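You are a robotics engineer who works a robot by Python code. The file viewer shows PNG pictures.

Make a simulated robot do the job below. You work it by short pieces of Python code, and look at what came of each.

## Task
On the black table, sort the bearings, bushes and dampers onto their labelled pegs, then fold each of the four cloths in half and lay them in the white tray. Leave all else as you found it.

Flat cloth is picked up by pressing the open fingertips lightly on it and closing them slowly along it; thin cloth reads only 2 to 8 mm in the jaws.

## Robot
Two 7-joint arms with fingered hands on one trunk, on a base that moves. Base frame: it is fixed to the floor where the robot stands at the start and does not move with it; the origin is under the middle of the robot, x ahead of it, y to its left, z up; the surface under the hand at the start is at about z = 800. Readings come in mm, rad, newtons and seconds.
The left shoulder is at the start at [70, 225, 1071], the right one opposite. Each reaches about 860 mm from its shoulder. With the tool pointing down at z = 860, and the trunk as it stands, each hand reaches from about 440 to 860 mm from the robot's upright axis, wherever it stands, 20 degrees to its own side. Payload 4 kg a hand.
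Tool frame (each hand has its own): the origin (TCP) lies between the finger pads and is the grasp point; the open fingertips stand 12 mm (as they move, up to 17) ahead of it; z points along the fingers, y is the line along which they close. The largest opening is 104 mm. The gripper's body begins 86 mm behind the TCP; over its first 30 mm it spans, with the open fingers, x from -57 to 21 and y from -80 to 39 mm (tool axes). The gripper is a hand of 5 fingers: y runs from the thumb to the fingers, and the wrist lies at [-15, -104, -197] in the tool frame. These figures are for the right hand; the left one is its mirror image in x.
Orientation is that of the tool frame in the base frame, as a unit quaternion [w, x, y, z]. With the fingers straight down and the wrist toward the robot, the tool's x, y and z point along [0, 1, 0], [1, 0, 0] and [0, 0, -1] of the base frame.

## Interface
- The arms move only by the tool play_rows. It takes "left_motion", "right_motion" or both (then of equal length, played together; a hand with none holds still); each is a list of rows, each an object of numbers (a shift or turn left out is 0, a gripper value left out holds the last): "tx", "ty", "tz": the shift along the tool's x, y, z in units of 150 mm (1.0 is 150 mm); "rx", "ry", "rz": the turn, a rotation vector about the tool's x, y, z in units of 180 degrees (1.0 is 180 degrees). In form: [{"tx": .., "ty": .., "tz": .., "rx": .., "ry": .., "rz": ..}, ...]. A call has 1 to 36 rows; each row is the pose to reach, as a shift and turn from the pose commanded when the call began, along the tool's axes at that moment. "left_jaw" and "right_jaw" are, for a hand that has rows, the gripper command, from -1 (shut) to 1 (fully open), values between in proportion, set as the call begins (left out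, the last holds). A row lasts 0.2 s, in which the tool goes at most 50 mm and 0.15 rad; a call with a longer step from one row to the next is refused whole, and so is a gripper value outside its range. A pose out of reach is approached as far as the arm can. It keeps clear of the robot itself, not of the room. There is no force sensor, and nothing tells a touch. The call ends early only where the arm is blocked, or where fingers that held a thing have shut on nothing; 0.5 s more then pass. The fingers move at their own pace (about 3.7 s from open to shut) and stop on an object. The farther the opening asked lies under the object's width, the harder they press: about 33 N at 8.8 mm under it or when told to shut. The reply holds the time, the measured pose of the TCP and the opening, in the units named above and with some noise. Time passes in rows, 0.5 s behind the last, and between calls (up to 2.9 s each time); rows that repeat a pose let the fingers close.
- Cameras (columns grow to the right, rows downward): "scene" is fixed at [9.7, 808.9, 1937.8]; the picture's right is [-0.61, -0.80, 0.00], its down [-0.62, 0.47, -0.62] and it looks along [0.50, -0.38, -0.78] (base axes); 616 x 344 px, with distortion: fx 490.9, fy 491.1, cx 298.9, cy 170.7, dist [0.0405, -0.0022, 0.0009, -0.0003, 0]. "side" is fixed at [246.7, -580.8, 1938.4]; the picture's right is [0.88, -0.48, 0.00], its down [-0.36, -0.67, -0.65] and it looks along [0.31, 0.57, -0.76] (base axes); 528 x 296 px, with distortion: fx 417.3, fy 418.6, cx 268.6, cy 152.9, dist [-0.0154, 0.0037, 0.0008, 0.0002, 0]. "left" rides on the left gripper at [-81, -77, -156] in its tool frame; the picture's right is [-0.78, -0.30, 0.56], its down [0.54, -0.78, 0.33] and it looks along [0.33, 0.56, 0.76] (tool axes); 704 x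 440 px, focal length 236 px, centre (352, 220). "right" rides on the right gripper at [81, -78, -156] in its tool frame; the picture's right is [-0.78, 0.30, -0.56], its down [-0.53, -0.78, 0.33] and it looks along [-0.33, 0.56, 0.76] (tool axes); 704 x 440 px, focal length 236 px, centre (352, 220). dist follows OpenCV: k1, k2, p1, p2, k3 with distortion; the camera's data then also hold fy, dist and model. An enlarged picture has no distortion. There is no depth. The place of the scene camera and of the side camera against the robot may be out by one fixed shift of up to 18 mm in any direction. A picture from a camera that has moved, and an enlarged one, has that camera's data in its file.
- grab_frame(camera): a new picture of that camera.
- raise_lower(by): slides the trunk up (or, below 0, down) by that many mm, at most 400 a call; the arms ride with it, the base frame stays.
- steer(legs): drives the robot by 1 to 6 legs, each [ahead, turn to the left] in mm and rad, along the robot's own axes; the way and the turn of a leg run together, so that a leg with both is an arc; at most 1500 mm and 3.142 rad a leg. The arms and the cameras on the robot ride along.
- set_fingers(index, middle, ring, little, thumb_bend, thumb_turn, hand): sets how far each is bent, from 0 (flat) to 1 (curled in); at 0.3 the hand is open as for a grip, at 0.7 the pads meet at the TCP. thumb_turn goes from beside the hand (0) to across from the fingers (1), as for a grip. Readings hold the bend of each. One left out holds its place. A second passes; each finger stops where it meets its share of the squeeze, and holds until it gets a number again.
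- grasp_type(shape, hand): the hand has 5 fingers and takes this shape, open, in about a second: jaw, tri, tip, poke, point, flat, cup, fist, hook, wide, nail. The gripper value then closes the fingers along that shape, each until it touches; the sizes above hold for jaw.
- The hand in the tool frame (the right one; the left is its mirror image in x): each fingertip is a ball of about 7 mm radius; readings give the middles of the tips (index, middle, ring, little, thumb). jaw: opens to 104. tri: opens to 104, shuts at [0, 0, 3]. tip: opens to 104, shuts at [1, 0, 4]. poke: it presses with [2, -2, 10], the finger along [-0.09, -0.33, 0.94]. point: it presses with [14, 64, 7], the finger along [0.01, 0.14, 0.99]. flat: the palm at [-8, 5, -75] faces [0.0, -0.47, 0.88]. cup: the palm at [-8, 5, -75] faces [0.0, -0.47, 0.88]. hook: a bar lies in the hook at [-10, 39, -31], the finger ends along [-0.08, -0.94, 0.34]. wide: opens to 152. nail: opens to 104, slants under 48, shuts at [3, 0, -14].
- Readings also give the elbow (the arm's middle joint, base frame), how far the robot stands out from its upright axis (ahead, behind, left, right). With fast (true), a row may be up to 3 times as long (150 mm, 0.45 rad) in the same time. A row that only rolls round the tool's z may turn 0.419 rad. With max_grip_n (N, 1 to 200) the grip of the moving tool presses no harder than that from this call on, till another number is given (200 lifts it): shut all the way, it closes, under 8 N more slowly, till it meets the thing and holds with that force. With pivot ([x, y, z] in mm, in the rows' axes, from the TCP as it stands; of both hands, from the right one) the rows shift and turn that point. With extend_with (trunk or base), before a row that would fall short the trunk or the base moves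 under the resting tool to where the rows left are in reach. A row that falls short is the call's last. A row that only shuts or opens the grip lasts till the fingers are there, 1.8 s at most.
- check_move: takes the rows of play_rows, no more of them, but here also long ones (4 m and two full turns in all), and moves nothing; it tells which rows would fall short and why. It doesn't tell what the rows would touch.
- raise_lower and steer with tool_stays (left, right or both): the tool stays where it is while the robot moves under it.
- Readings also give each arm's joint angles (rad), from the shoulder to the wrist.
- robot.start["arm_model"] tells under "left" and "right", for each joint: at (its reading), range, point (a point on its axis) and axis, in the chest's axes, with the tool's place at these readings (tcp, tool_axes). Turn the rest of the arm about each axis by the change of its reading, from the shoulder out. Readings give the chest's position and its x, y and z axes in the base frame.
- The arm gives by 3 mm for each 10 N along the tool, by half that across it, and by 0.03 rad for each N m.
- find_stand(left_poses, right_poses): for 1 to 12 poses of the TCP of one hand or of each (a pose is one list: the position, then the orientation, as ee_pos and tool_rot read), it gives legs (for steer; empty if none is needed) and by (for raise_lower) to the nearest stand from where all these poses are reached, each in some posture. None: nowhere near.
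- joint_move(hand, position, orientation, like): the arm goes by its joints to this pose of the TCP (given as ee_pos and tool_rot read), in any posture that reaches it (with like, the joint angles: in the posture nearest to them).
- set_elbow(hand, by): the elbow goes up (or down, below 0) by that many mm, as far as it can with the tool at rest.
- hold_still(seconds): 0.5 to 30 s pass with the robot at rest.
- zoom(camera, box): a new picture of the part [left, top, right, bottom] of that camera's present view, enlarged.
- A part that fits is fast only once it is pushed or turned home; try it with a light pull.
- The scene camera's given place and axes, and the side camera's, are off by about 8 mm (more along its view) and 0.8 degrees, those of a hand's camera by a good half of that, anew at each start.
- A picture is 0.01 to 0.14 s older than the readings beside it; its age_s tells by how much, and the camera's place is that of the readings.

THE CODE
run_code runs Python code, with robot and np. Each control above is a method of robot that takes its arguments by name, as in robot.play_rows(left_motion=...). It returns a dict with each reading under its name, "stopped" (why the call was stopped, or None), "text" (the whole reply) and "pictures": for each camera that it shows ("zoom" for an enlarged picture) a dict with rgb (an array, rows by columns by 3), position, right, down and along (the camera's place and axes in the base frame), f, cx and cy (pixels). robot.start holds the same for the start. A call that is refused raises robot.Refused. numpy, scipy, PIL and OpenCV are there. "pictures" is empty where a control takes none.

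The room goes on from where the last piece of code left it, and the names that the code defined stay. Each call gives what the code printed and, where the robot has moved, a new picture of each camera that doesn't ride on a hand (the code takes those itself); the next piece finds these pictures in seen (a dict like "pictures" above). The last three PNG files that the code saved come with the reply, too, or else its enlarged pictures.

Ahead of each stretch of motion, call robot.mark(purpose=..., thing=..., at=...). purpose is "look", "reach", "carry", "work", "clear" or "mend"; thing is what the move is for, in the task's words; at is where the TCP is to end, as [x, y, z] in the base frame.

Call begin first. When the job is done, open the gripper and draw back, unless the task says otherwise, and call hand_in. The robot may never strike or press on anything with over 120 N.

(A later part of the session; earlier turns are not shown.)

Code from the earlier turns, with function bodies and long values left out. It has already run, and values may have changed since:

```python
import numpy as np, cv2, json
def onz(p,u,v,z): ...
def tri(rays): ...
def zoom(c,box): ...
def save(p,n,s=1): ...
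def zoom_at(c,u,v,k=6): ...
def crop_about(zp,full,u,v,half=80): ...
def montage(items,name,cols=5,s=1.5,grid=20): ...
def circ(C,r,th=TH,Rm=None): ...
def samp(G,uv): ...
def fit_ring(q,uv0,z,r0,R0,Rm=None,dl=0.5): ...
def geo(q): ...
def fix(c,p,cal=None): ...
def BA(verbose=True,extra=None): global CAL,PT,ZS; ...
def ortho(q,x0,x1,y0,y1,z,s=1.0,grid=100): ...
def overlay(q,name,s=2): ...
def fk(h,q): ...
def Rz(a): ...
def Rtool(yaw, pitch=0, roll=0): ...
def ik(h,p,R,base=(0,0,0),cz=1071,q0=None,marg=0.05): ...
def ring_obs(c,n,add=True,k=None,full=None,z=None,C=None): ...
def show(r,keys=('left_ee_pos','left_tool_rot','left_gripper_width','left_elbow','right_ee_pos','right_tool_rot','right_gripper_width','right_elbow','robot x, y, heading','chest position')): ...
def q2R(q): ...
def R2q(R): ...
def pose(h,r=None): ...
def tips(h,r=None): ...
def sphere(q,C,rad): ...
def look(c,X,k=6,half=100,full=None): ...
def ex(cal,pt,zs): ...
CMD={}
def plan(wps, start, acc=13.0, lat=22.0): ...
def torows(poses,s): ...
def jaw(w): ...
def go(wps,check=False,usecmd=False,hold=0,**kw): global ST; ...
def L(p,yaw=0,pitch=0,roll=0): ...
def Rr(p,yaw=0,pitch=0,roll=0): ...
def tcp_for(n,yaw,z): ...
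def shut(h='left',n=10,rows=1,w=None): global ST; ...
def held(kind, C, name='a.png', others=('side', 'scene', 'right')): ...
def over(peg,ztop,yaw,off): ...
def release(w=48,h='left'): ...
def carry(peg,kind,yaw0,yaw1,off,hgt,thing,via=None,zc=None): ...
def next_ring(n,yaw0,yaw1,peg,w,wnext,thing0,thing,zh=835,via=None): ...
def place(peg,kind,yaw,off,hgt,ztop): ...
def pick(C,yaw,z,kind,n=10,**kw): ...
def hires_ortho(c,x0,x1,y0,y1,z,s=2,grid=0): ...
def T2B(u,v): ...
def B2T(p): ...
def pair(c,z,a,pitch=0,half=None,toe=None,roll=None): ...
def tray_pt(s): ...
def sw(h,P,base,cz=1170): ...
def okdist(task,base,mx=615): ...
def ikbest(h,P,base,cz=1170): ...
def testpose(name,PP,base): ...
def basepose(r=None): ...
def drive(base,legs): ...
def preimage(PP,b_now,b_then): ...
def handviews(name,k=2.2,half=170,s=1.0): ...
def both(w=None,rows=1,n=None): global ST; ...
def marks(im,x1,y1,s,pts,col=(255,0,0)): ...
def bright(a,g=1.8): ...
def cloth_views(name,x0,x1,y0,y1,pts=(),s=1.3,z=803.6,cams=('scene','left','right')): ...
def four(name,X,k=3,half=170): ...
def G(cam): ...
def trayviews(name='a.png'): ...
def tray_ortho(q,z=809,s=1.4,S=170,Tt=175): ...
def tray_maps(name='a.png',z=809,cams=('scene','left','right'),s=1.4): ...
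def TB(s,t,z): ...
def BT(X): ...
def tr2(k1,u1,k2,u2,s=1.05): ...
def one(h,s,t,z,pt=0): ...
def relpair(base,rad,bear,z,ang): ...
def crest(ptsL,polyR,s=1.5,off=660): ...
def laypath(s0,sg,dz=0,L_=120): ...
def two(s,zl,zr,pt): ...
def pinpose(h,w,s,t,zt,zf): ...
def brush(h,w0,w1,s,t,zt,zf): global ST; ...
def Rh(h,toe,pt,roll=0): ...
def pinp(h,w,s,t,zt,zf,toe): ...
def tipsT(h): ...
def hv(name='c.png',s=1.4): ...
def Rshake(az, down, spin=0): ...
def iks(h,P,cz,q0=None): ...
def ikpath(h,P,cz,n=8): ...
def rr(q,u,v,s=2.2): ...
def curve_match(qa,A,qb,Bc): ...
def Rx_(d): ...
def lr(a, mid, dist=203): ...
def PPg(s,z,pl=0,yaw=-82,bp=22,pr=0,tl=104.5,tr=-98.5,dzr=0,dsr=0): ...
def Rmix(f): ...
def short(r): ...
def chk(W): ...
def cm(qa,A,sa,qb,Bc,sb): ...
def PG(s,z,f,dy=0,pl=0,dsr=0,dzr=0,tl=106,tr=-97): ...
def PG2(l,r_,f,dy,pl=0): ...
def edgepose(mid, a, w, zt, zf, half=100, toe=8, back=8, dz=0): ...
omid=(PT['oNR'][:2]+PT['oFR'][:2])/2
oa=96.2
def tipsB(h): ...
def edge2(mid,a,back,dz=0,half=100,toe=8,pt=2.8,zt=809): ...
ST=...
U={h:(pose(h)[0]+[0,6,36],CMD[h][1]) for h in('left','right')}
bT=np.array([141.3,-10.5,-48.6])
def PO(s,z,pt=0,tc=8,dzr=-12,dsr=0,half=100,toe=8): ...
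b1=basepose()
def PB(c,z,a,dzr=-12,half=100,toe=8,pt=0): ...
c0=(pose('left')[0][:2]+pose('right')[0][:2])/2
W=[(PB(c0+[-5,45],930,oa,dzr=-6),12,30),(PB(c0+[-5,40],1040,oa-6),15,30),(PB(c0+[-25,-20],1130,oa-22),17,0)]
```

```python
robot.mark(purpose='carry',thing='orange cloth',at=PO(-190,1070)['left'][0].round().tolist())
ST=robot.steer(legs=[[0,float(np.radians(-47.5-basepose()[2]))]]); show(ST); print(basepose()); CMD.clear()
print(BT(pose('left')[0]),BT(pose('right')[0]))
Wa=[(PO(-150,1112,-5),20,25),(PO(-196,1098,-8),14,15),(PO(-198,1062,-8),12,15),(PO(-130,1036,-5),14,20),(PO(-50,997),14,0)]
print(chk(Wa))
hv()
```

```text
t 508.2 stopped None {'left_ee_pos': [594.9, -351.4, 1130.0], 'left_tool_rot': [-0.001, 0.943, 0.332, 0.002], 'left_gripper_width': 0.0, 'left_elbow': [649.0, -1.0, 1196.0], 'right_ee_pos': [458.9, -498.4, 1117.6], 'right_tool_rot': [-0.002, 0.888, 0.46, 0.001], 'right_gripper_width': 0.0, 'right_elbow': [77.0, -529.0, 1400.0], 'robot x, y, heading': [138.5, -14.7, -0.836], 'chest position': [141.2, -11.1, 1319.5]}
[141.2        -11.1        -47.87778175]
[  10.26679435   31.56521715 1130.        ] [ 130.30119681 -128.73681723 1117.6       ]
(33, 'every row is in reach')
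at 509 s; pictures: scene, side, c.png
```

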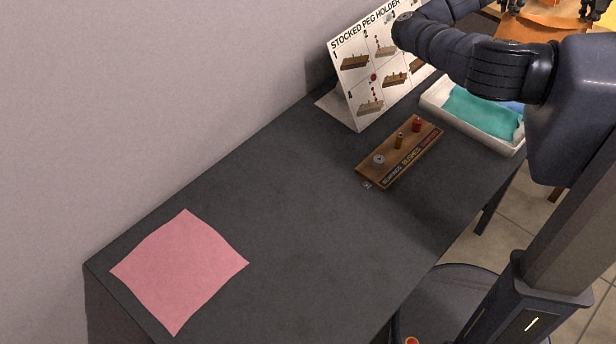

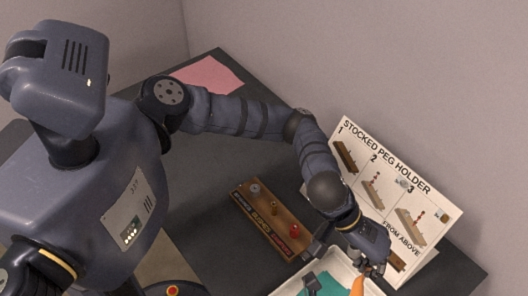

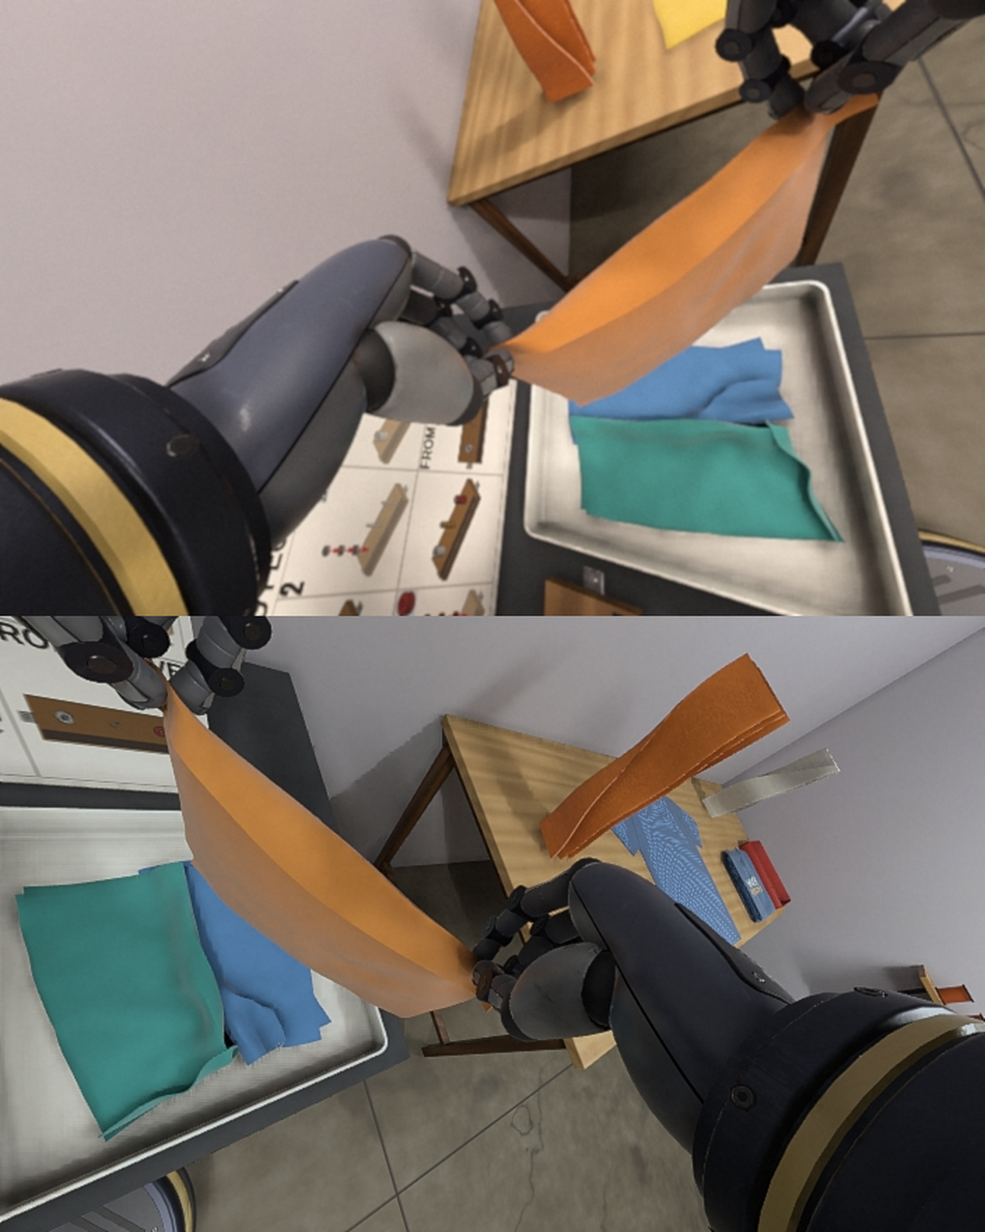

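```python
r=go(Wa)
hv()
save(look('scene',TB(-110,0,860),k=3.5,half=172),'b.png',2.5)
```

```text
left 33 rows t 516.5 at [ 659.5 -278.   997.2] err [0.3 0.3 0.2] rot [-0.11 -0.12  0.01] w 0.0 elbow [643.0, 135.0, 1163.0]
right 33 rows t 516.5 at [ 462.7 -313.9  985.1] err [0.2 0.5 0.1] rot [ 0.02 -0.11  0.24] w 0.0 elbow [236.0, -460.0, 1268.0]
at 517 s; pictures: scene, side, c.png, b.png
```

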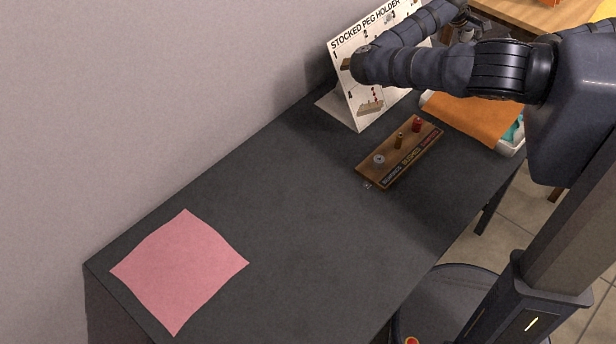

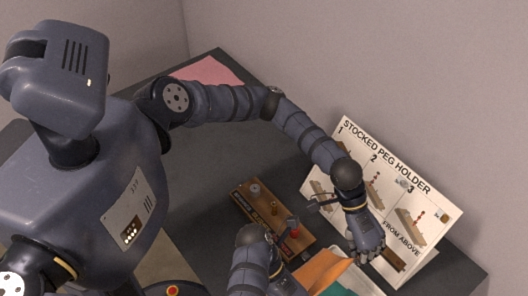

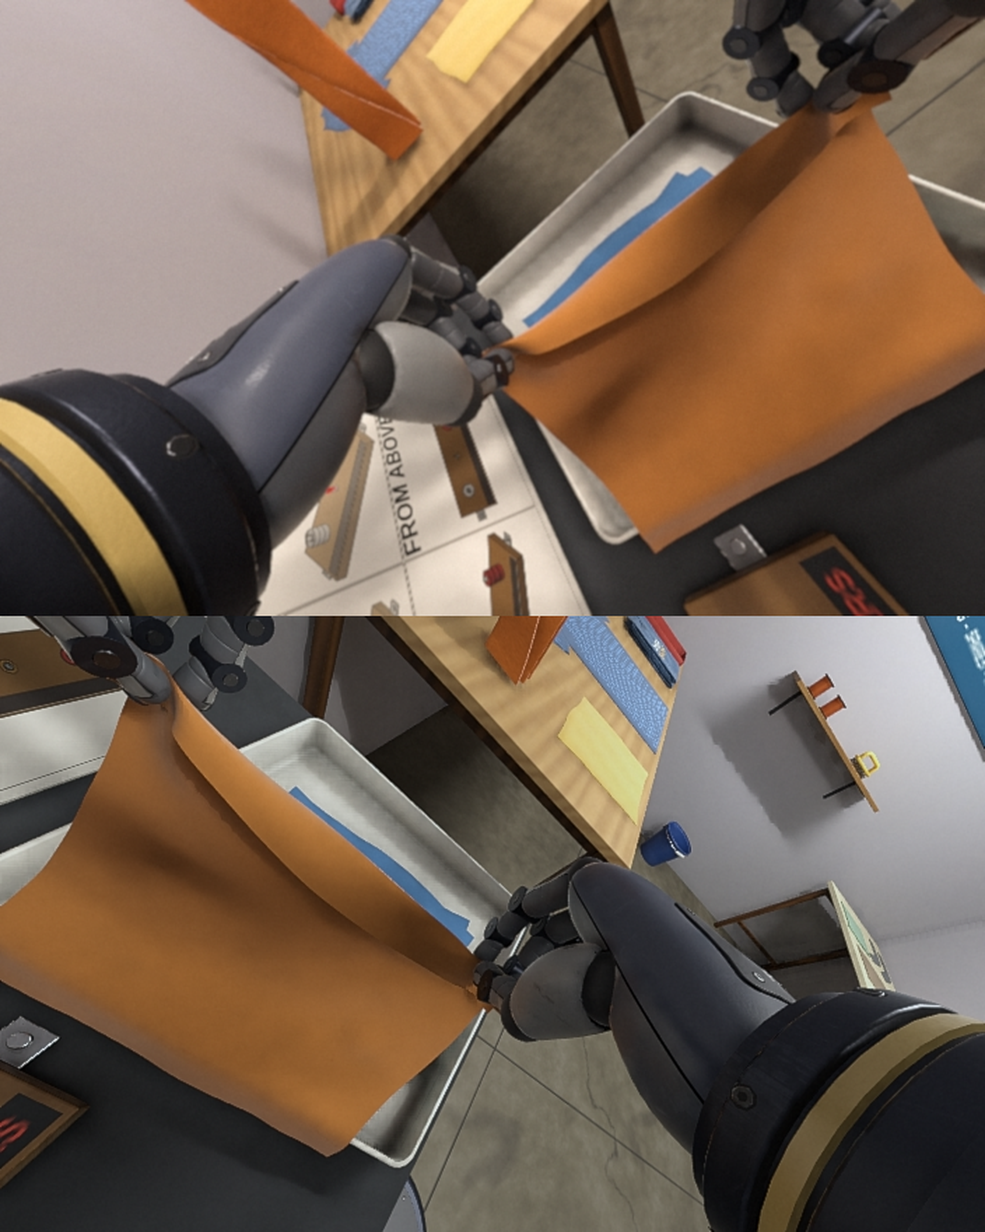

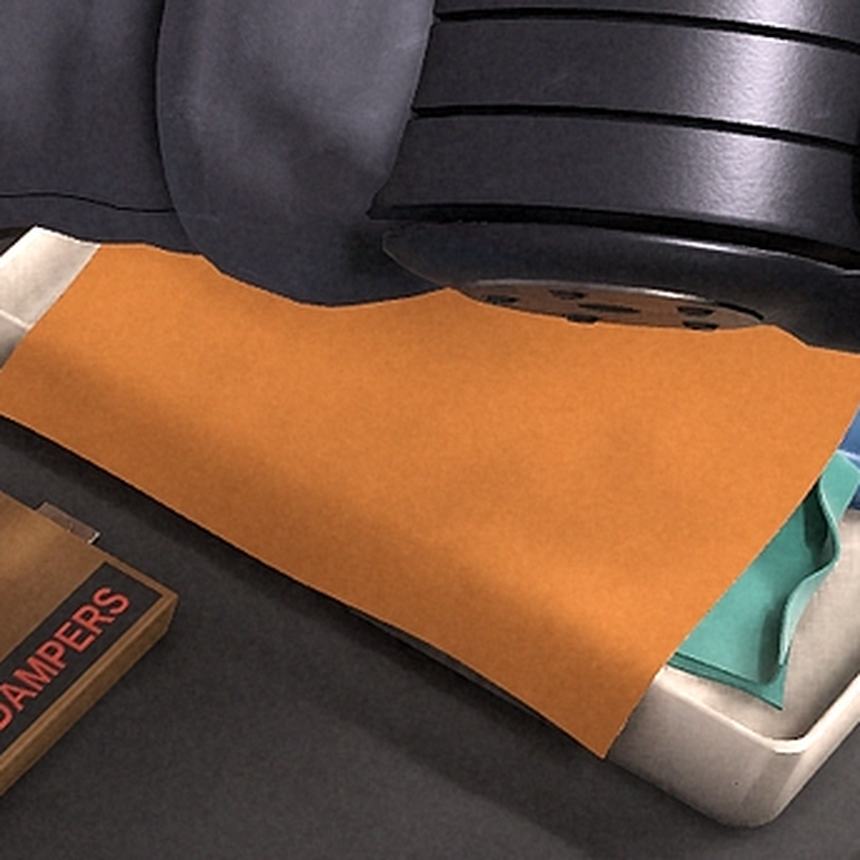

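```python
Wb=[(PO(30,962,tc=6),14,25),(PO(100,938,4,tc=4),13,25),(PO(160,918,8,tc=3),11,0)]
print(chk(Wb))
robot.mark(purpose='work',thing='orange cloth',at=Wb[-1][0]['left'][0].round().tolist())
r=go(Wb,usecmd=True)
hv()
tray_maps('a.png',z=815,s=1.5,cams=('scene','left','right'))
```

```text
(19, 'every row is in reach')
left 19 rows t 521.0 at [ 692.7 -485.7  918. ] err [0.5 0.1 0. ] rot [-0.13 -0.11 -0.21] w 0.0 elbow [585.0, -68.0, 1141.0]
right 19 rows t 521.0 at [ 495.9 -521.3  906.1] err [0.4 0.6 0.1] rot [0.08 0.08 0.16] w 0.0 elbow [191.0, -488.0, 1246.0]
at 521 s; pictures: scene, side, c.png, a.png
```

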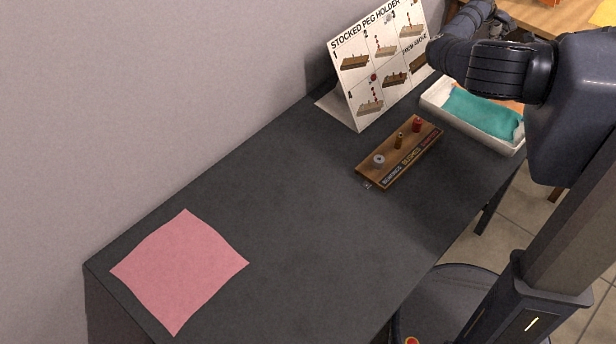

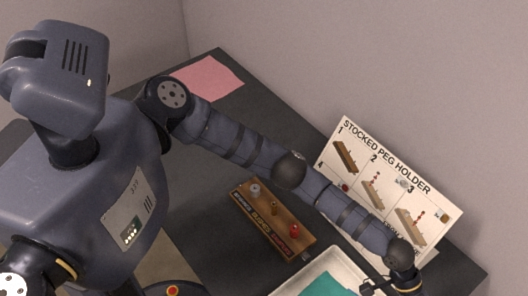

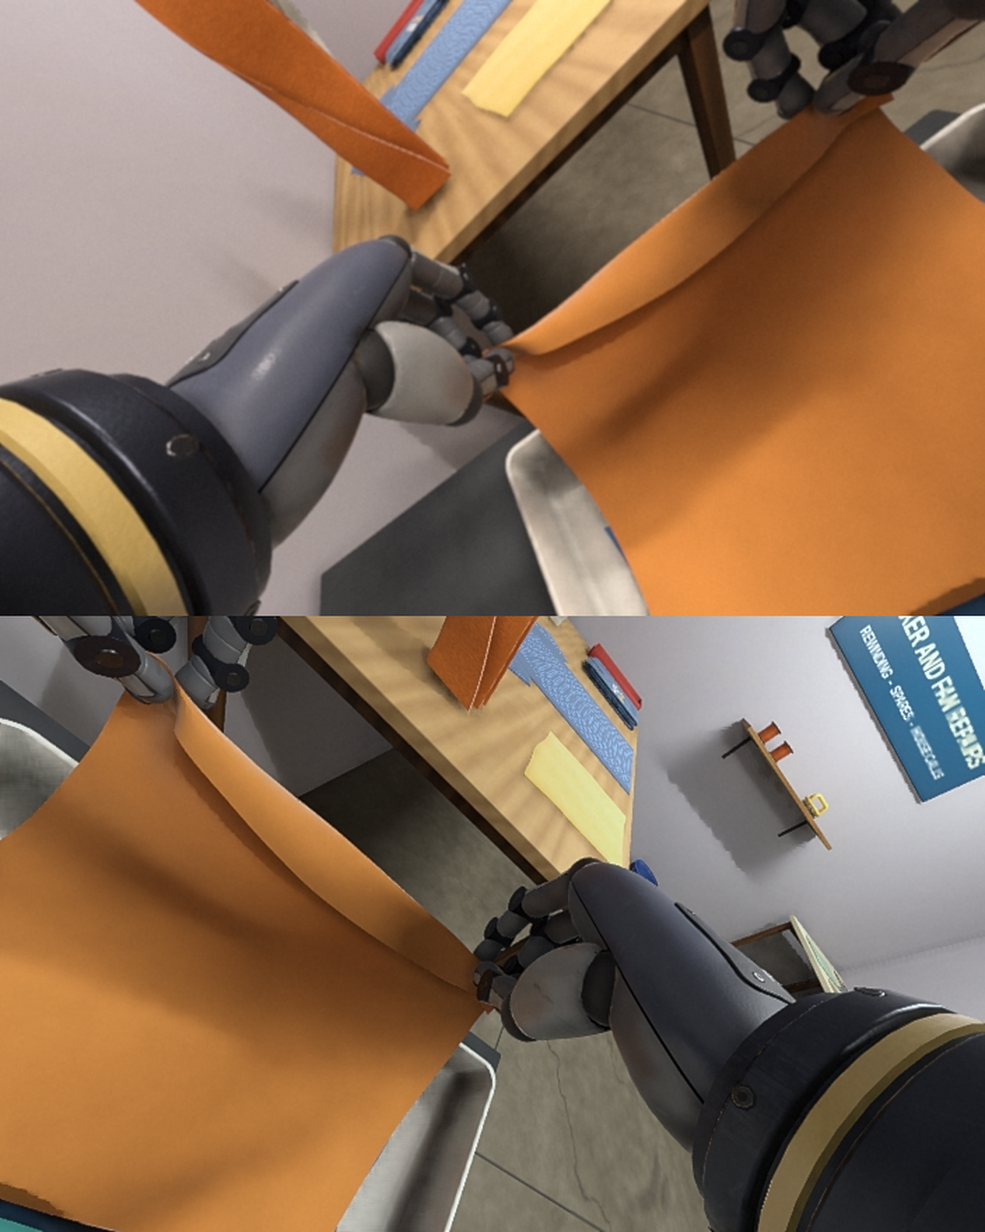

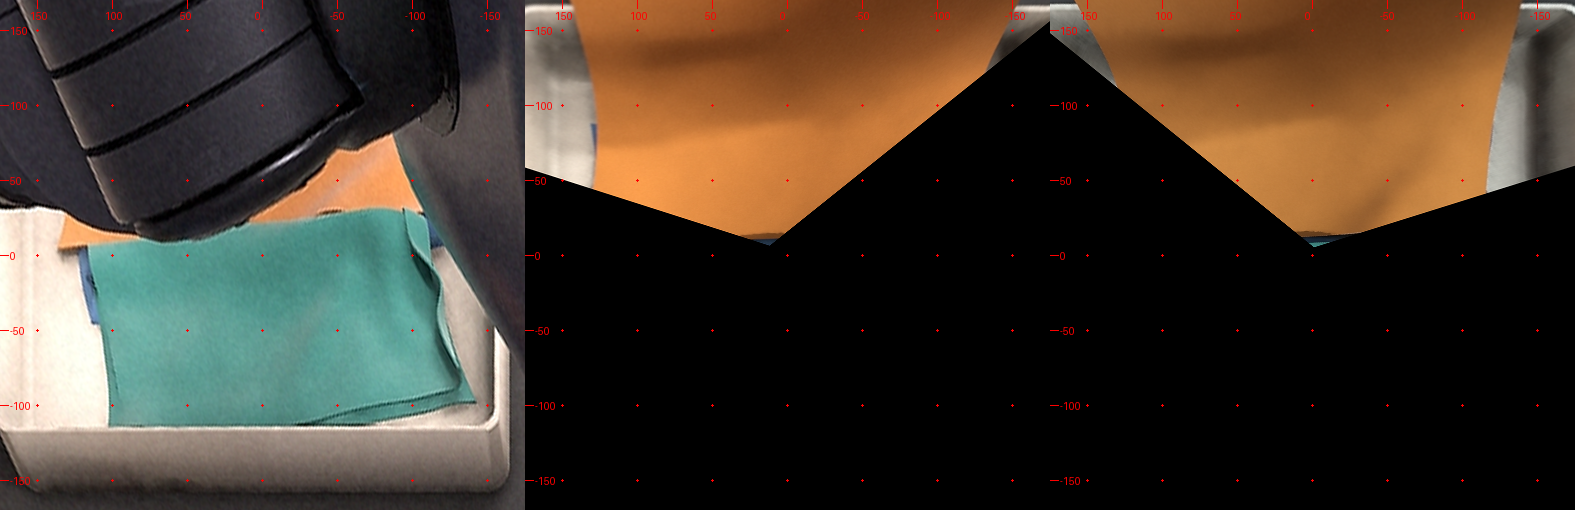

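```python
Wc=[(PO(125,922,2,tc=3),11,20),(PO(75,898,-6,tc=3,dsr=10,dzr=-8),11,20),(PO(42,868,-12,tc=3,dsr=16,dzr=-2),10,0)]
print(chk(Wc))
robot.mark(purpose='work',thing='orange cloth',at=Wc[-1][0]['left'][0].round().tolist())
r=go(Wc,usecmd=True)
hv()
tray_maps('a.png',z=814,s=1.5,cams=('scene','left','right'))
```

```text
(14, 'every row is in reach')
left 14 rows t 524.3 at [ 671.1 -370.   867.7] err [ 0.2 -0.3 -0.3] rot [0.1  0.02 0.14] w 0.0 elbow [606.0, -12.0, 1129.0]
right 14 rows t 524.3 at [ 477.5 -421.   865.9] err [ 0.4  0.6 -0.1] rot [-0.09  0.19  0.02] w 0.0 elbow [188.0, -483.0, 1224.0]
at 524 s; pictures: scene, side, c.png, a.png
```

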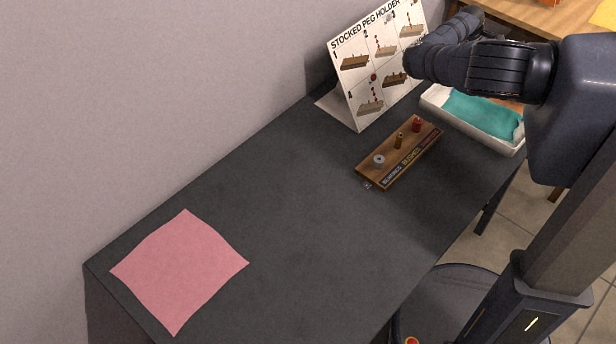

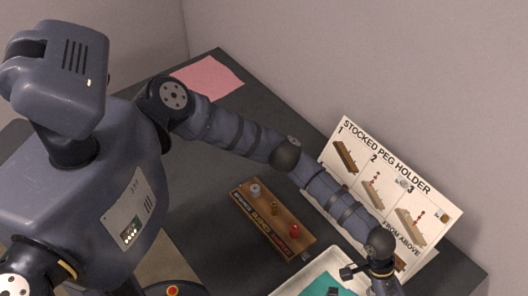

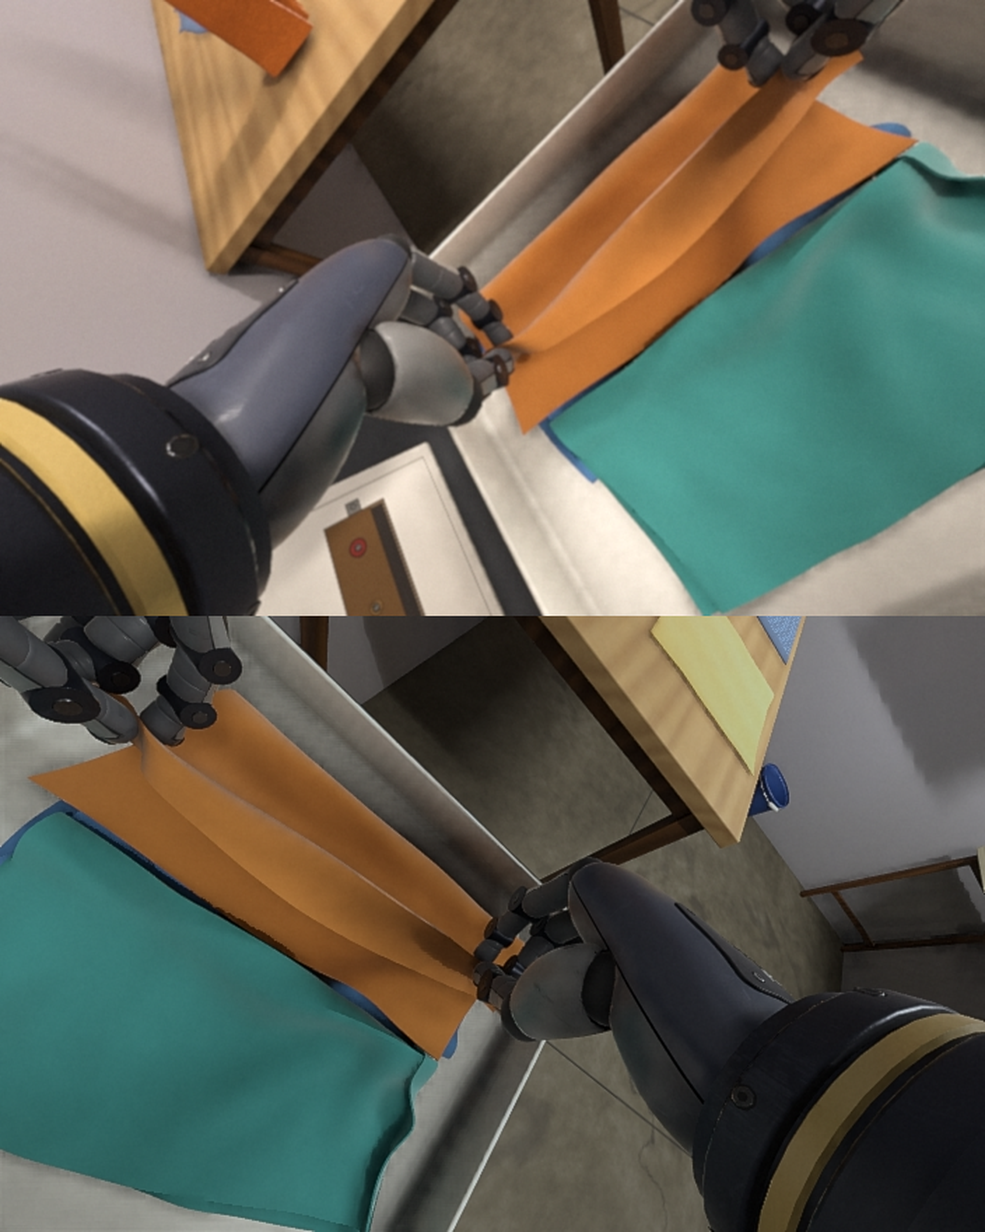

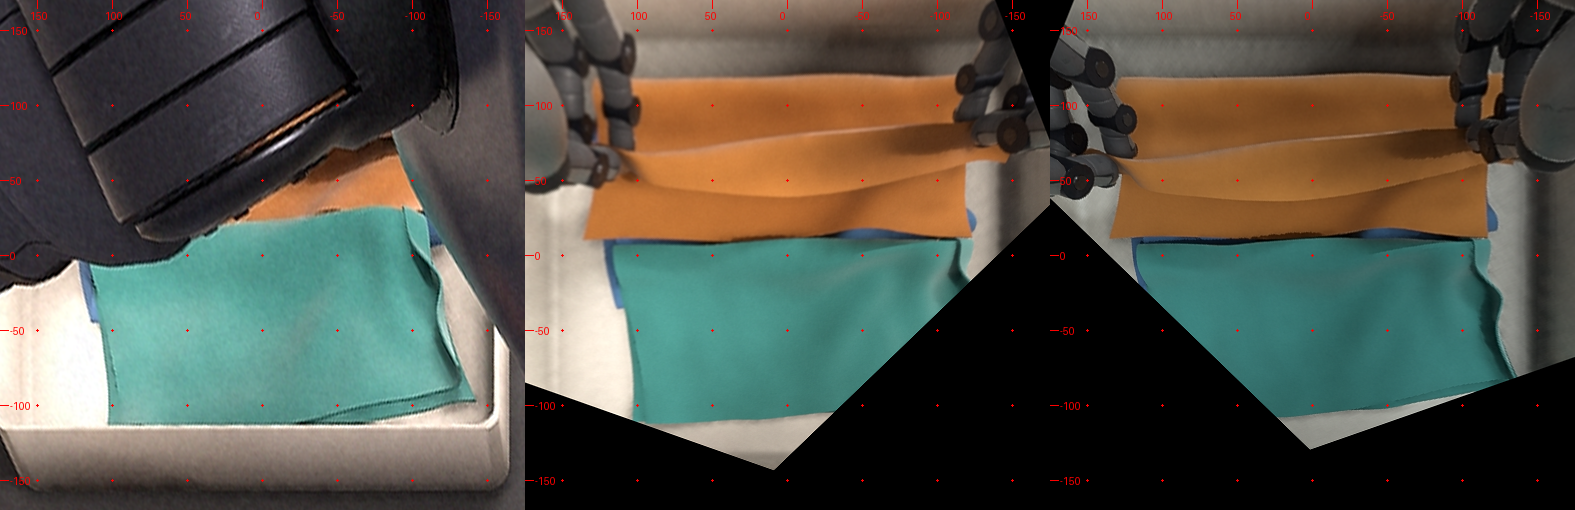

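```python
Pf={'left':(TB(26,106,827),Rh('left',8,-12)),'right':(TB(39,-94,842),Rh('right',8,-12))}
Wd=[({h:(Pf[h][0]+[0,0,14],Pf[h][1]) for h in Pf},9,6),(Pf,6,0)]
print(chk(Wd))
robot.mark(purpose='work',thing='orange cloth',at=Pf['left'][0].round().tolist())
r=go(Wd,usecmd=True)
tray_maps('b.png',z=816,s=1.5,cams=('left','right'))
hv()
```

```text
(6, 'every row is in reach')
left 7 rows t 525.9 at [ 671.3 -353.8  828.1] err [ 0.3 -0.4  1.1] rot [-0.02  0.02  0.14] w 0.0 elbow [598.0, -4.0, 1115.0]
right 7 rows t 525.9 at [ 477.1 -402.2  842.2] err [0.5 0.1 0.2] rot [-0.09  0.19  0.02] w 0.0 elbow [195.0, -471.0, 1206.0]
at 526 s; pictures: scene, side, b.png, c.png
```

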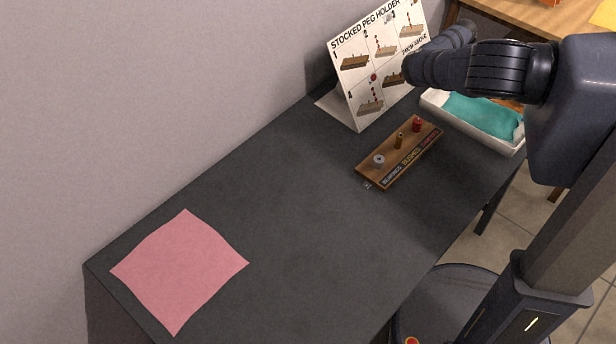

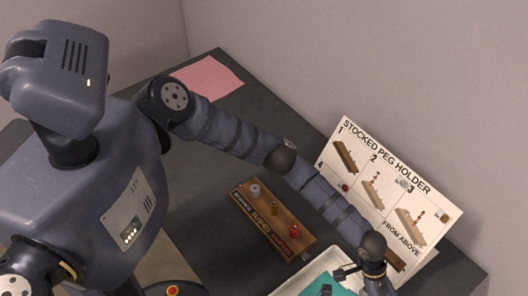

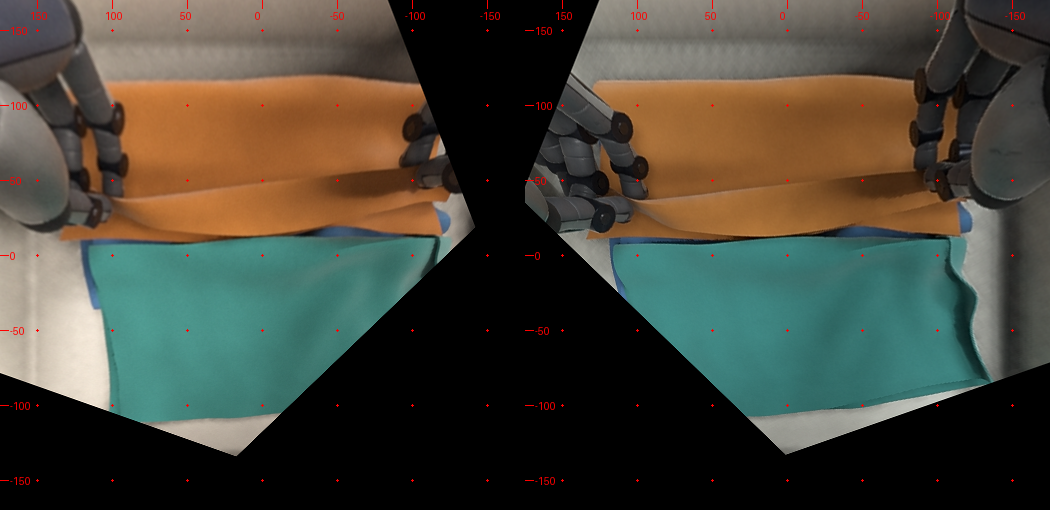

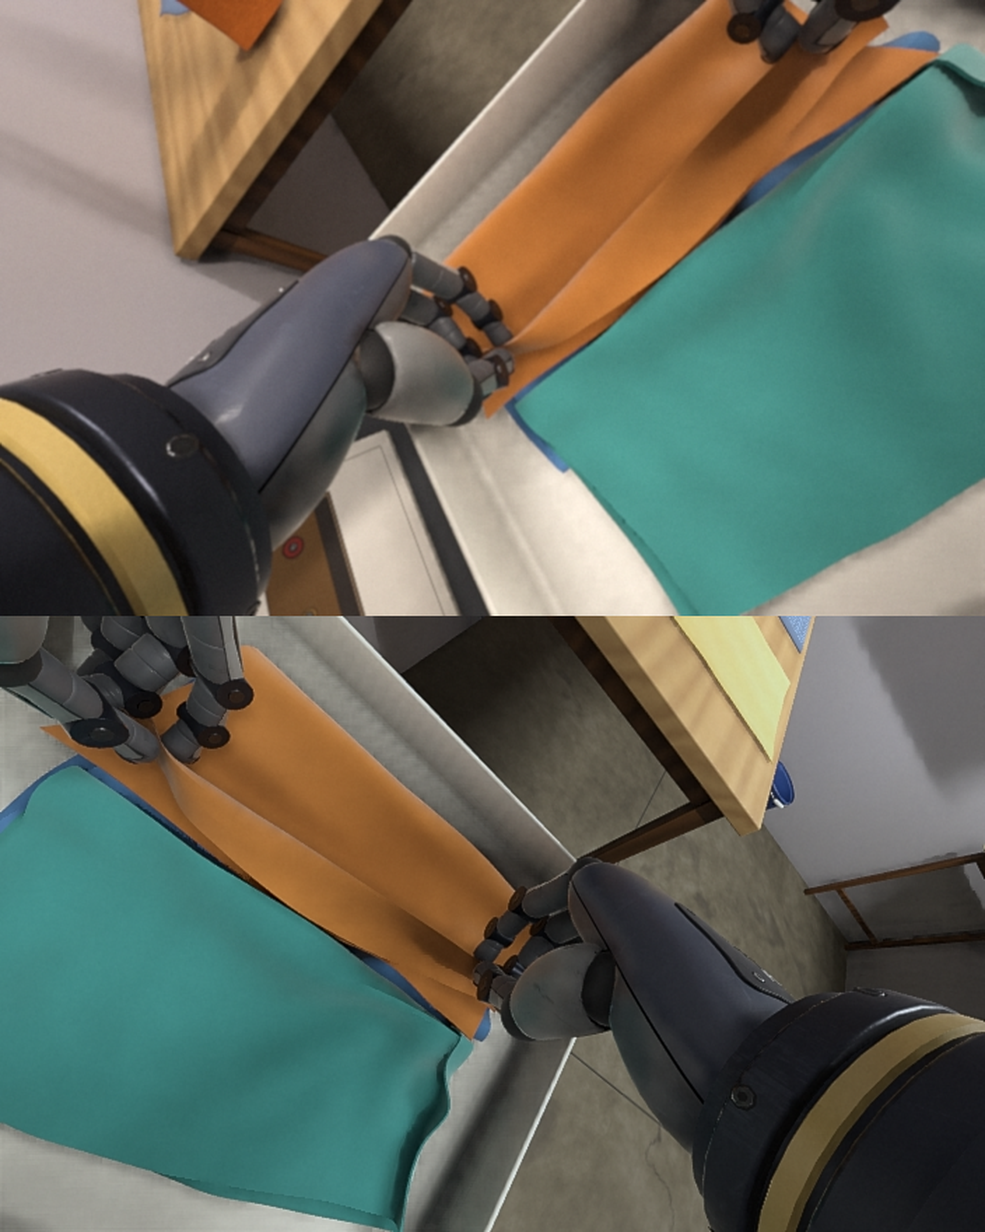

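```python
Pf={'left':(TB(22,106,828),Rh('left',8,-12)),'right':(TB(33,-94,843),Rh('right',8,-12))}
r=go([(Pf,5,0)],usecmd=True)
robot.mark(purpose='clear',thing='orange cloth',at=TB(10,105,930).round().tolist())
both(20,1)
r=go([({h:(Pf[h][0]+[0,0,28],Pf[h][1]) for h in Pf},8,12),(PO(0,935,0,tc=3,dzr=0),18,0)],usecmd=True)
tray_maps('a.png',z=816,s=1.5,cams=('scene','left','right'))
hv()
```

```text
left 2 rows t 527.0 at [ 670.4 -349.8  828.5] err [ 0.2 -0.3  0.5] rot [-0.02  0.02  0.14] w 0.0 elbow [599.0, 1.0, 1114.0]
right 2 rows t 527.0 at [ 475.6 -396.   843.2] err [0.1 0.4 0.2] rot [-0.09  0.19  0.02] w 0.0 elbow [195.0, -471.0, 1206.0]
t 528.3 None [(18.9, [670.8, -349.5, 828.9]), (20.5, [475.4, -396.1, 843.2])]
left 9 rows t 531.0 at [ 663.2 -328.3  935.2] err [-0.1  0.1  0.2] rot [ 0.12 -0.11  0.24] w 19.8 elbow [629.0, 85.0, 1134.0]
right 9 rows t 531.0 at [ 467.1 -364.7  935.1] err [ 0.5 -0.2  0.1] rot [ 0.21  0.15 -0.1 ] w 20.8 elbow [217.0, -472.0, 1253.0]
at 531 s; pictures: scene, side, a.png, c.png
```

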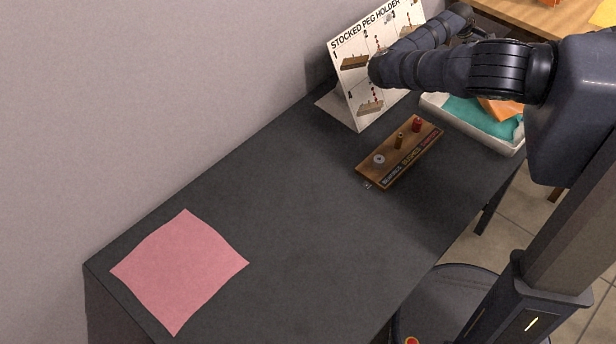

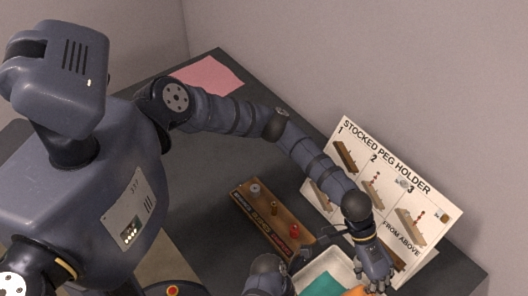

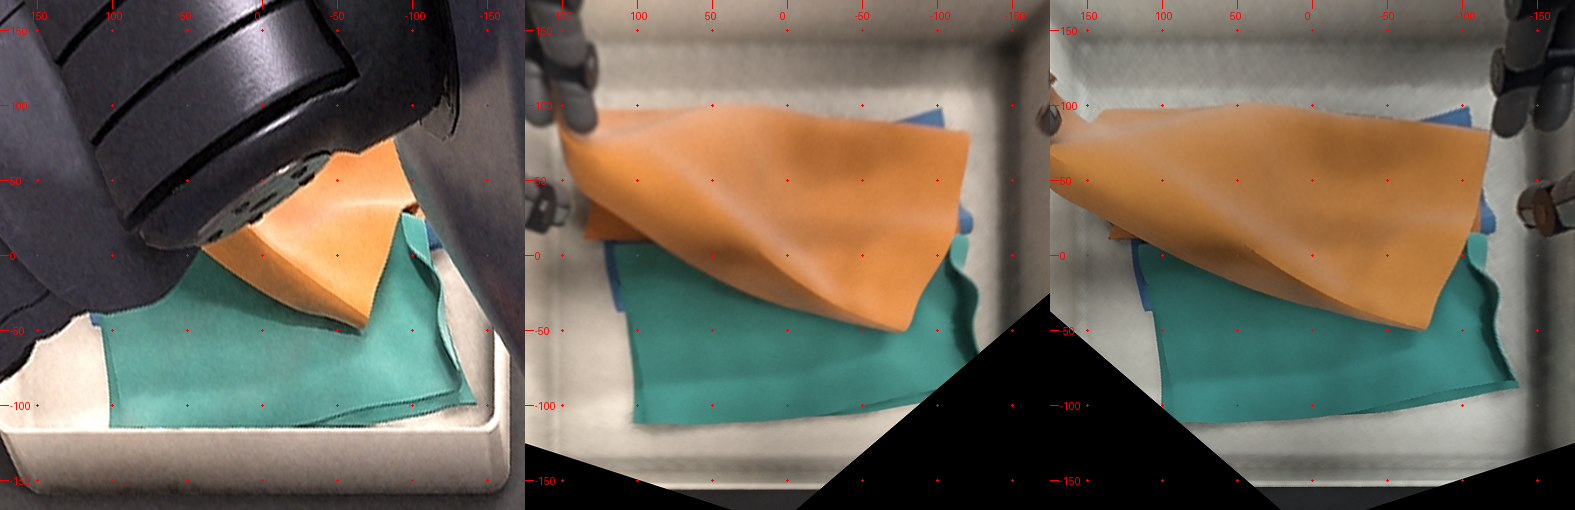

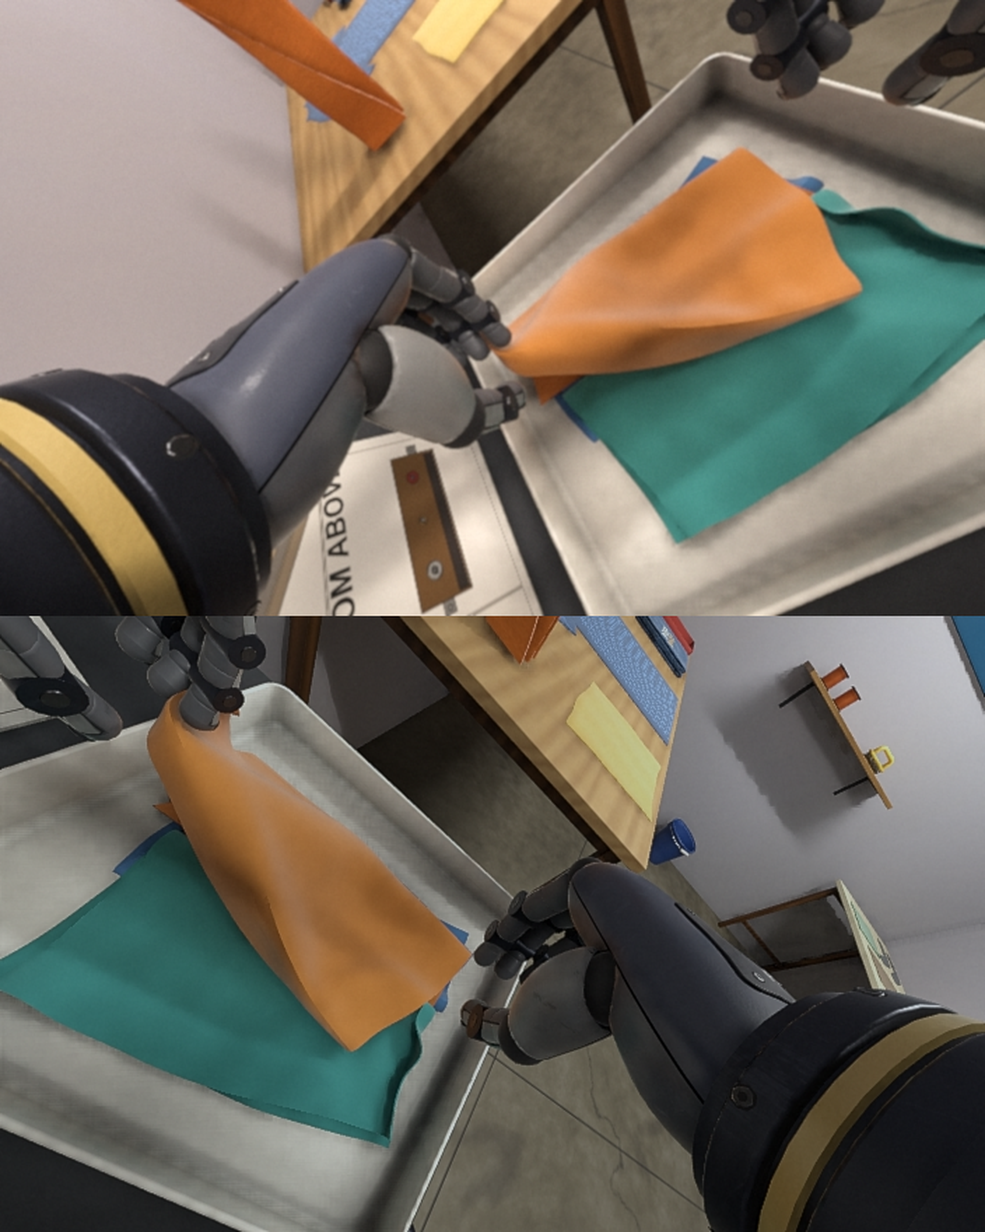

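```python
pl=pose('left')[0]
montage([('from R',look('right',TB(18,120,930),k=3.2,half=215)),('from L',look('left',TB(18,120,930),k=3,half=215))],'a.png',cols=2,s=1.8)
montage([('scene',look('scene',TB(18,120,925),k=6,half=145)),('side',look('side',TB(18,120,925),k=6,half=145))],'b.png',cols=2,s=2.5)
QL=look('left',TB(-35,-70,825),k=3.5,half=215); QR=look('right',TB(-35,-70,825),k=3,half=215); QS=look('scene',TB(-35,-70,825),k=6,half=172)
M=np.hstack([QL['rgb'],QR['rgb'],np.pad(QS['rgb'],((0,86),(0,0),(0,0)))]); save(M,'c.png',1.5)
print({k:ST[k] for k in ST if 'tips' in k or 'bend' in k})
```

```text
{'left_bend': [0.62, 0.62, 0.62, 0.62, 0.62, 1.0], 'left_fingertips': [[-6.2, 17.1, 3.7], [11.2, 16.5, 4.1], [27.4, 18.1, 0.0], [43.4, 19.6, -11.7], [-0.4, -17.9, 2.7]], 'right_bend': [0.62, 0.62, 0.62, 0.62, 0.62, 1.0], 'right_fingertips': [[6.2, 16.7, 3.9], [-11.7, 16.8, 3.9], [-28.4, 17.4, -0.7], [-42.1, 20.3, -12.2], [0.0, -18.3, 3.7]]}
at 531 s; pictures: a.png, b.png, c.png
```

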